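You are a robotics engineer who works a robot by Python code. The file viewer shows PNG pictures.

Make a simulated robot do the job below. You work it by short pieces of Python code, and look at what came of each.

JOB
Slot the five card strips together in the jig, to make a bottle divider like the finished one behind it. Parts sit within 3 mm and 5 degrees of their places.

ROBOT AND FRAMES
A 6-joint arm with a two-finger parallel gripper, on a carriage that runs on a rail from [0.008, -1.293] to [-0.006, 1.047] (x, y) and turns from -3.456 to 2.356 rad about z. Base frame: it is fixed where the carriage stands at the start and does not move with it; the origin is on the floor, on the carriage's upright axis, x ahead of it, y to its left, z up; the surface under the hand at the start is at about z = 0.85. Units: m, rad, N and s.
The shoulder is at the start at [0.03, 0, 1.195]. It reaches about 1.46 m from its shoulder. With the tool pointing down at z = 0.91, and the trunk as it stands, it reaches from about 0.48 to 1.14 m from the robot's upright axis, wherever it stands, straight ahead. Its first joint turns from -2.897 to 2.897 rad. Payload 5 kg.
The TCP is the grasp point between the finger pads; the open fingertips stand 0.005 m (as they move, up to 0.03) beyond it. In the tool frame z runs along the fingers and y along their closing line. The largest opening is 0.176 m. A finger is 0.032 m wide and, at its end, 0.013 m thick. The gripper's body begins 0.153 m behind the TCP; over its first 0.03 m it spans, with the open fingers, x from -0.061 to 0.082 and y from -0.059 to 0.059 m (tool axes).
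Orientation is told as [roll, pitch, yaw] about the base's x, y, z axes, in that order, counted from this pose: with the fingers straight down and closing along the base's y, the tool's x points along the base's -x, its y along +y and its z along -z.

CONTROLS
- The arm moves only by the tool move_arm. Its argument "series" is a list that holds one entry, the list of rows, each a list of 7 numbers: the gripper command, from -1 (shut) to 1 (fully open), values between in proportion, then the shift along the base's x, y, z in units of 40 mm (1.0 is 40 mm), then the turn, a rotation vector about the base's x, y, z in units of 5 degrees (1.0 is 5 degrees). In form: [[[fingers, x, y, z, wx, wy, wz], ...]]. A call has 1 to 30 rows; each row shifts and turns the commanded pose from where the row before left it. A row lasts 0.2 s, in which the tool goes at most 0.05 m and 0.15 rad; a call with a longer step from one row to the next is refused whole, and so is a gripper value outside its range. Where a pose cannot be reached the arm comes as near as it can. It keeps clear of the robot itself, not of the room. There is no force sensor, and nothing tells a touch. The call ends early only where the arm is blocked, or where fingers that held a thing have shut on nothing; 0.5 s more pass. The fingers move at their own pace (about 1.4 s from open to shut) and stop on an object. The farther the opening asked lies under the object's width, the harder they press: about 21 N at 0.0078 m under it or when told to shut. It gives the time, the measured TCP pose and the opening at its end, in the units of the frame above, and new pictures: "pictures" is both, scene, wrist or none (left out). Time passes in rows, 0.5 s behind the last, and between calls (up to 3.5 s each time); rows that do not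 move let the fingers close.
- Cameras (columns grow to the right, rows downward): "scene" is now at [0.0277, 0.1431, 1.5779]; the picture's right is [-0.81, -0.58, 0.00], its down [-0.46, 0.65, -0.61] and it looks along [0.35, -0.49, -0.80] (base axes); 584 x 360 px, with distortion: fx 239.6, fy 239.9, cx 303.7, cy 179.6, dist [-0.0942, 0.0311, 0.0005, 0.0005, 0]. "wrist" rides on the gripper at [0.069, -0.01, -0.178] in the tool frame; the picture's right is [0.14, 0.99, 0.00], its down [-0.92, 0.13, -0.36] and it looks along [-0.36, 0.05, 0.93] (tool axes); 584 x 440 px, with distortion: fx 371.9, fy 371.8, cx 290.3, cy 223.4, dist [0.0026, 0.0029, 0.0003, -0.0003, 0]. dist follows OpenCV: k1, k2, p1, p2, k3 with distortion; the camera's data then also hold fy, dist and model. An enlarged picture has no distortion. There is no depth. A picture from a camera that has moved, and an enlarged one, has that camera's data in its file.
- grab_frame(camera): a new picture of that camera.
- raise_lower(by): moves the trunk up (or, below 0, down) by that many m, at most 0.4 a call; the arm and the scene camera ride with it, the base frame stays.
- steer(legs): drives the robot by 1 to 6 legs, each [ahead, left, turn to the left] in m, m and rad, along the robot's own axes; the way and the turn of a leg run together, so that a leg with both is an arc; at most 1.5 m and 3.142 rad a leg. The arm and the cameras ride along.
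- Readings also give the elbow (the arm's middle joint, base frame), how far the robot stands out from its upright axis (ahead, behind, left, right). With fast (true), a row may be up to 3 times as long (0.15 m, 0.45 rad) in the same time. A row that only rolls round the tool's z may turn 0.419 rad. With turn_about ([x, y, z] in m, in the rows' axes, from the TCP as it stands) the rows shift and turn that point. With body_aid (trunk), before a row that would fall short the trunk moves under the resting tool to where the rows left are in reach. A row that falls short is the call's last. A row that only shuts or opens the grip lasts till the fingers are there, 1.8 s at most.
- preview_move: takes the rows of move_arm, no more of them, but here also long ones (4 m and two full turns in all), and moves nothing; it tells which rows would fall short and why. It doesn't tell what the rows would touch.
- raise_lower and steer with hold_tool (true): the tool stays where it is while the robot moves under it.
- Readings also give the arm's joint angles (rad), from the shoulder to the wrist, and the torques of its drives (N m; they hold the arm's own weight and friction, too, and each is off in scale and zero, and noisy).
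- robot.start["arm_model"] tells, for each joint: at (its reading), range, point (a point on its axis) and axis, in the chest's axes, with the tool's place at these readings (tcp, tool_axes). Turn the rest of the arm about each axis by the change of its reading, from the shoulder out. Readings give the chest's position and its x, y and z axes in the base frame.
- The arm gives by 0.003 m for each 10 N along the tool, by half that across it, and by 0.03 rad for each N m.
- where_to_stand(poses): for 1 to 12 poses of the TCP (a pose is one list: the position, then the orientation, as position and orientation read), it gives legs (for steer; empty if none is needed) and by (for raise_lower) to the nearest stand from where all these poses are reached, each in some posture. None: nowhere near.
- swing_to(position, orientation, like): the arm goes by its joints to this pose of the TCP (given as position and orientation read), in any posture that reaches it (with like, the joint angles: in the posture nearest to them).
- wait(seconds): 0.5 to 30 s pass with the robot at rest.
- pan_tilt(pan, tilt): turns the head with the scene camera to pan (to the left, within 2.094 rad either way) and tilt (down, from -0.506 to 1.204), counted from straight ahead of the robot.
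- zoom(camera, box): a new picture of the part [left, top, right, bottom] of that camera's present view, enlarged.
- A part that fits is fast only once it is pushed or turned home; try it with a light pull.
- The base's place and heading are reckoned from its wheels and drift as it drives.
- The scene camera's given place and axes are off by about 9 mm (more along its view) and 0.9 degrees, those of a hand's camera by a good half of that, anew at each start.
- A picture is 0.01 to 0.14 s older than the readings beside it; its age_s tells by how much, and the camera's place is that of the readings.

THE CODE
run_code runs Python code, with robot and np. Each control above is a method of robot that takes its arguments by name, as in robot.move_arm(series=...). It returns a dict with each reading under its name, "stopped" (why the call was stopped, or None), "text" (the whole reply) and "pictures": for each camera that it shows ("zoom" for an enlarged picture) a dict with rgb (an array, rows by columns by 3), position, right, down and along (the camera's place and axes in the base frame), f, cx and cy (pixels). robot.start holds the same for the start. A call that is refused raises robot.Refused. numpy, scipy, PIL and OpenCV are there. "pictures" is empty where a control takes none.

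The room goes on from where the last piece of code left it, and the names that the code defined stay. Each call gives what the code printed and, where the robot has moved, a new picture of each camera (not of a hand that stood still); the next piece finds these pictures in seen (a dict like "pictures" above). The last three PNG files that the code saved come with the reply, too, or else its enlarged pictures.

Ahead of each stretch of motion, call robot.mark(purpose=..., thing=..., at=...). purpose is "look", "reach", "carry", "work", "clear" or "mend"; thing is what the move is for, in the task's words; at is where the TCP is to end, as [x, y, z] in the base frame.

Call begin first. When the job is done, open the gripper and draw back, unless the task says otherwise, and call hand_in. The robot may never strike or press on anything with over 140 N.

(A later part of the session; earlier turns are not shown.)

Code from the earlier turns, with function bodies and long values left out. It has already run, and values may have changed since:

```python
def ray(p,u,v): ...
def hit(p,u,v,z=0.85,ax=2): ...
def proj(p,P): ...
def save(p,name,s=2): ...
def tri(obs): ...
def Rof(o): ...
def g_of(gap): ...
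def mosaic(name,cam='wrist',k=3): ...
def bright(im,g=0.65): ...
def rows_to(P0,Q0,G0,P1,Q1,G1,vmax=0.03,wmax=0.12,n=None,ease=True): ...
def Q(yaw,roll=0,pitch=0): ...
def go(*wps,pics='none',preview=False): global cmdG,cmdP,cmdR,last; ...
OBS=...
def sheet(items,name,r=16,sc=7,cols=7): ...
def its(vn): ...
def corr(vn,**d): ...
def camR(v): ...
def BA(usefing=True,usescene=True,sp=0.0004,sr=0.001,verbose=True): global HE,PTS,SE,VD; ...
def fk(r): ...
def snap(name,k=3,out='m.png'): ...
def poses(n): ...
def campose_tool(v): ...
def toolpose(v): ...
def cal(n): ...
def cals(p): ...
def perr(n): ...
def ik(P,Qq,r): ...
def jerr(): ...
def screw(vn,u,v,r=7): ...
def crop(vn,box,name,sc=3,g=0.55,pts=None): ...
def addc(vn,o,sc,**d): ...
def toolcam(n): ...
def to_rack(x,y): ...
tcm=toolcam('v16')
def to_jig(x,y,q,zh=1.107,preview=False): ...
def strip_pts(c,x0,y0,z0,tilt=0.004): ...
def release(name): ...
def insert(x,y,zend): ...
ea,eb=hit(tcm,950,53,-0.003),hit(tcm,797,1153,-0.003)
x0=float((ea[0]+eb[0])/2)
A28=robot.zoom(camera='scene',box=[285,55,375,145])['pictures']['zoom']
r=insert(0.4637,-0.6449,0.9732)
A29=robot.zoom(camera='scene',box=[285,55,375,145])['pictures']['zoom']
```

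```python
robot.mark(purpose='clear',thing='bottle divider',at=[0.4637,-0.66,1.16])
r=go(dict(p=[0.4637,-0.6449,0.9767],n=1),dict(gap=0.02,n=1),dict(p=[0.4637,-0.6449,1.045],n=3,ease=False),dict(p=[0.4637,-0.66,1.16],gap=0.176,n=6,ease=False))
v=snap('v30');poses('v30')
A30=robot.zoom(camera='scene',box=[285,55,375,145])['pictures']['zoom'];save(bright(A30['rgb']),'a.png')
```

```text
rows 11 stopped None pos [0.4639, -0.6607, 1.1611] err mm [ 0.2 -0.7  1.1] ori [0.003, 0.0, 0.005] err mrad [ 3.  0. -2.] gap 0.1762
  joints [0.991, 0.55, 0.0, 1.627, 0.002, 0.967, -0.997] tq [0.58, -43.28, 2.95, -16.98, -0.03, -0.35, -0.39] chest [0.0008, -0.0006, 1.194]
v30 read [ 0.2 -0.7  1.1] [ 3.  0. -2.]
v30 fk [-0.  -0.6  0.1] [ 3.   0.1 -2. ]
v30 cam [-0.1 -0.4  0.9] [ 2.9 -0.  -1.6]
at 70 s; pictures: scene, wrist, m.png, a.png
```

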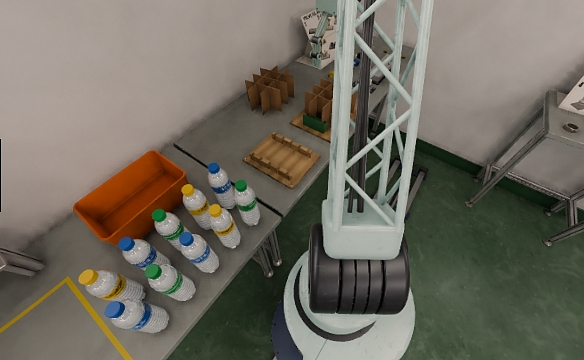

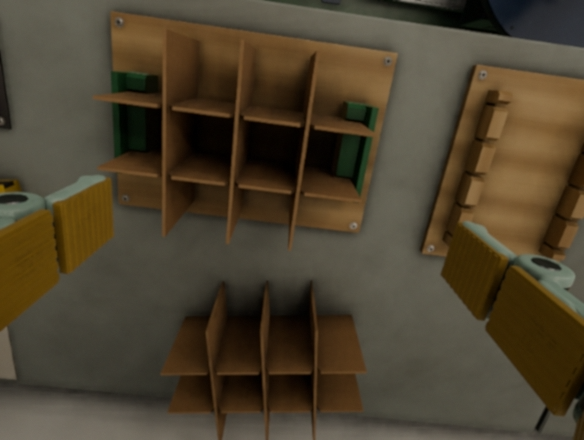

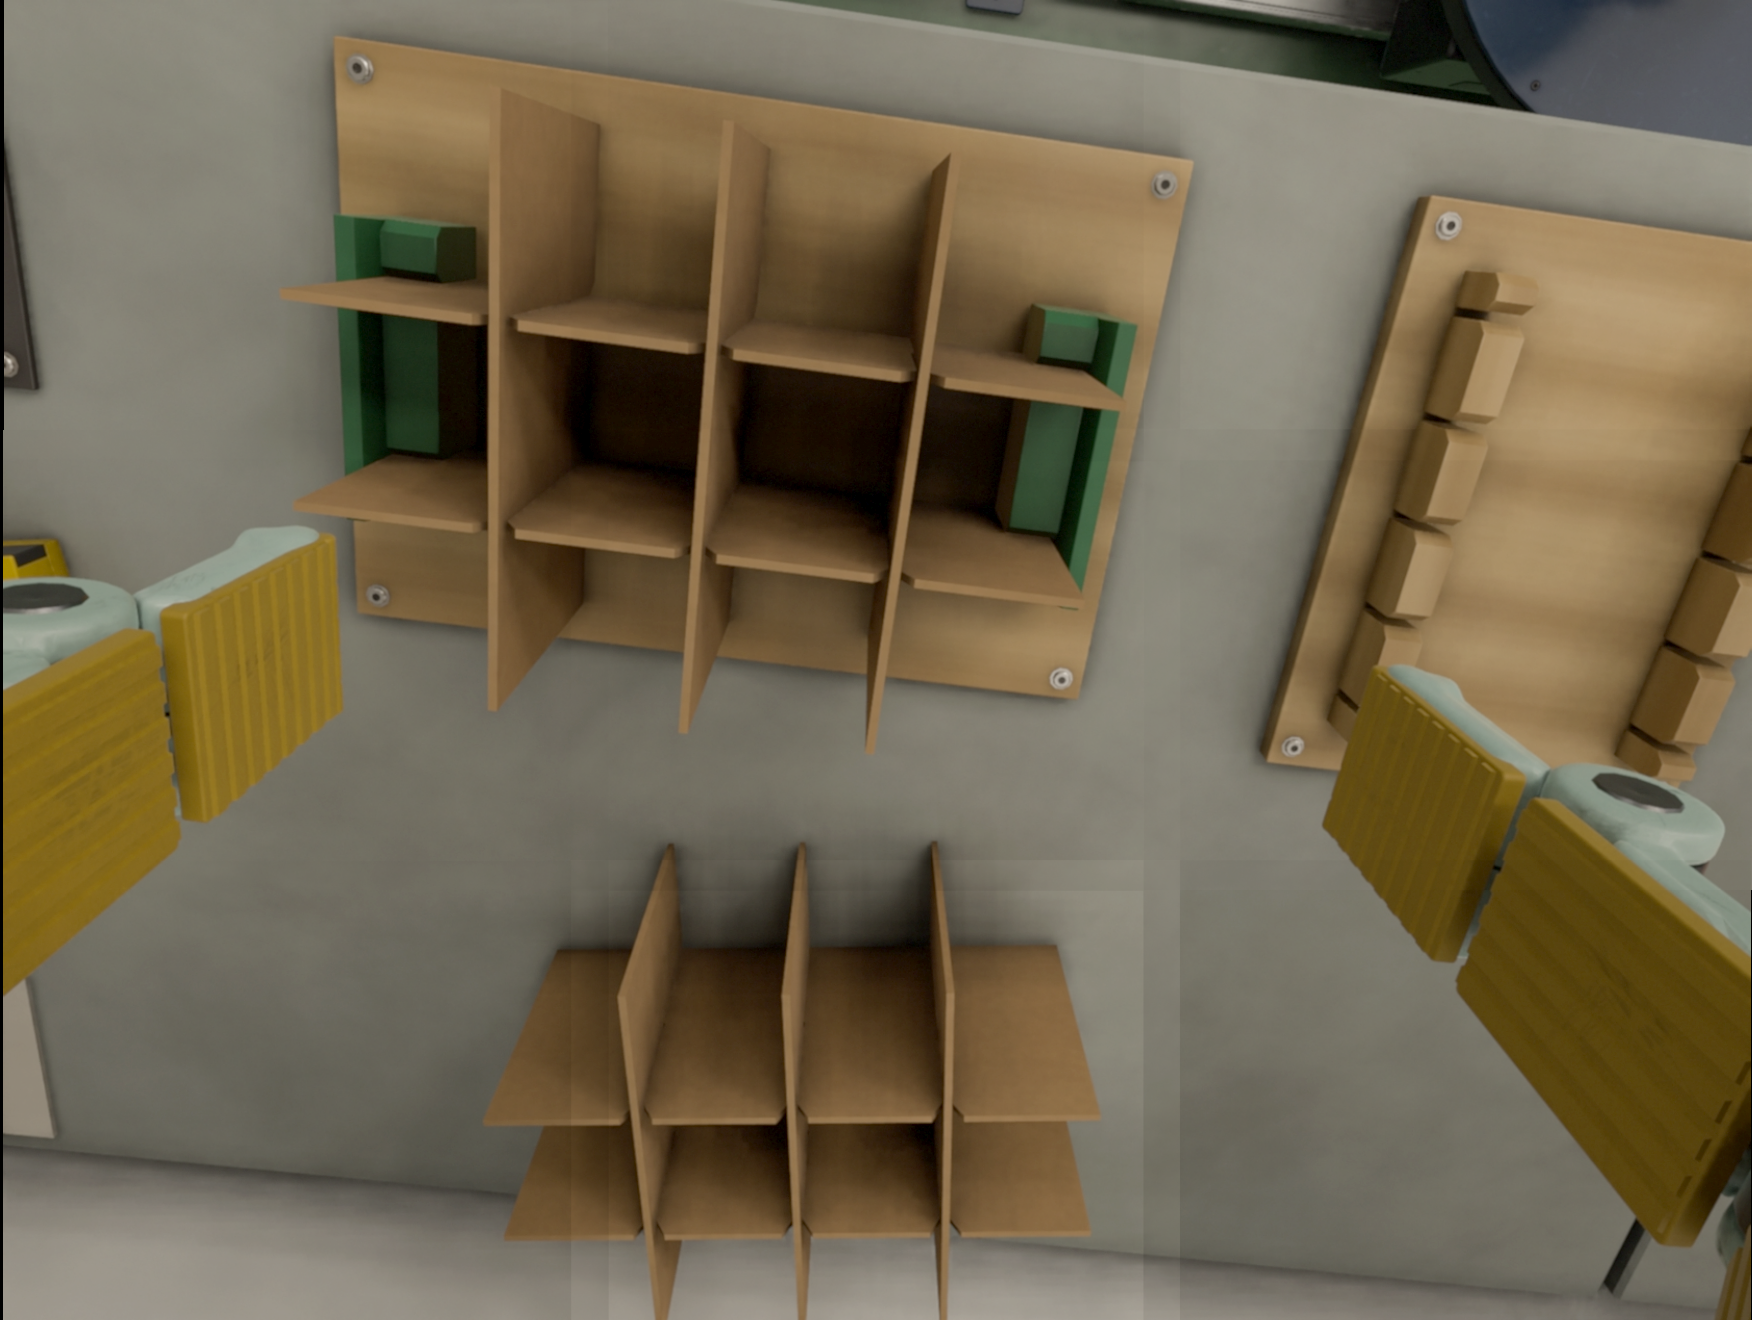

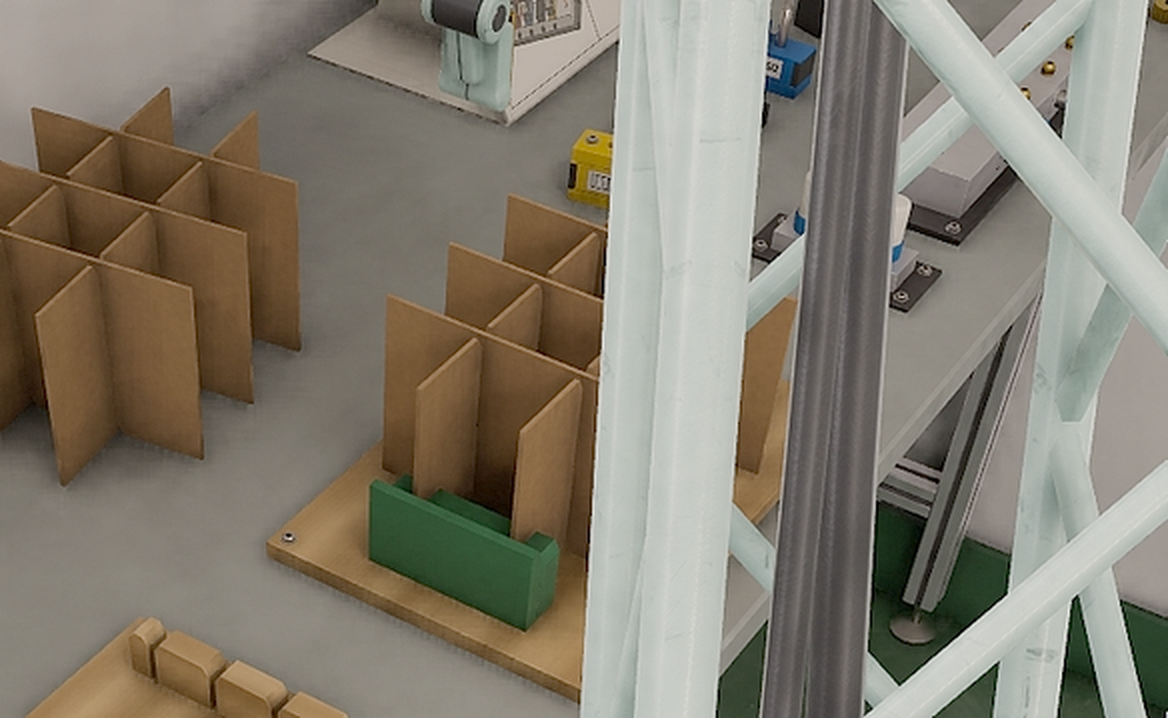

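```python
OBS['v30']=dict(JS4=screw('v30',357,67),JS2=screw('v30',1165,184),JS3=screw('v30',376,597),JS1=screw('v30',1062,680),RS2=screw('v30',1294,748))
import io,contextlib
with contextlib.redirect_stdout(io.StringIO()): BA(sp=0.0005,sr=0.0007,verbose=False)
c=cal('v30')
C=np.mean([PTS['JS%d'%i] for i in (1,2,3,4)],0);ey=PTS['JS1']+PTS['JS2']-PTS['JS3']-PTS['JS4'];ey[2]=0;ey/=np.linalg.norm(ey);ex=np.cross(ey,[0,0,1])
ends={'long near':[((281,294),(-33,-130.5)),((1121,405),(-33,130.5))],'long far':[((295,505),(33,-130.5)),((1082,603),(33,130.5))],
'short 1':[((497,88),(-97.5,-66)),((493,711),(97.5,-66))],'short 2':[((729,121),(-97.5,0)),((683,733),(97.5,0))],'short 3':[((957,155),(-97.5,66)),((870,754),(97.5,66))]}
for k,L in ends.items():
    print(k,[np.round(np.array([(hit(c,*uv,0.980)-C)@ex,(hit(c,*uv,0.980)-C)@ey])*1e3-nom,1) for uv,nom in L])
for k,w,a in [('short1',(493,711),(508,195)),('short2',(683,733),(450,243)),('short3',(870,754),(388,295)),('long far',(1082,603),(418,389)),('long near',(1121,405),(521,432))]:
    print(k,'top z',round(tri([(c,*w),(cals(A30),(a[0]-.5)/2,(a[1]-.5)/2)])[0][2],4))
```

```text
long near [array([ 0.1, -0.6]), array([-0.4, -2.7])]
long far [array([-0.6, -0.2]), array([-0.7, -1.9])]
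short 1 [array([ 0.2, -0.8]), array([-0. , -0.9])]
short 2 [array([ 0.1, -0.8]), array([-0.1, -0.8])]
short 3 [array([ 0.3, -0.5]), array([-0.4, -0.7])]
short1 top z 0.9803
short2 top z 0.9809
short3 top z 0.9808
long far top z 0.9796
long near top z 0.9792
at 70 s; pictures: none, as the robot has not moved
```

```python
it=[]
for k,L in ends.items():
    for uv,nom in L:
        P=C+ex*nom[0]/1e3+ey*nom[1]/1e3;P[2]=0.980
        it.append(('v30',k,tuple(proj(c,P)[0])))
sheet(it,'a.png',r=20,sc=7,cols=5)
```

```text
at 70 s; pictures: a.png
```

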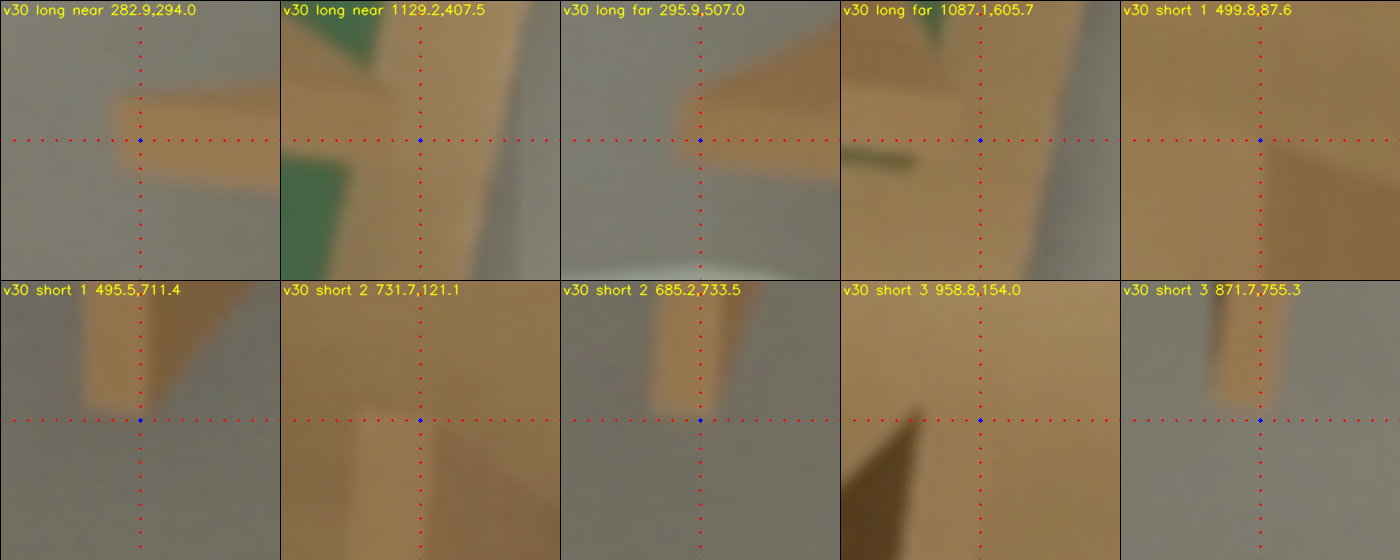

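Request:
hand_in()

```text
Handed in.
```

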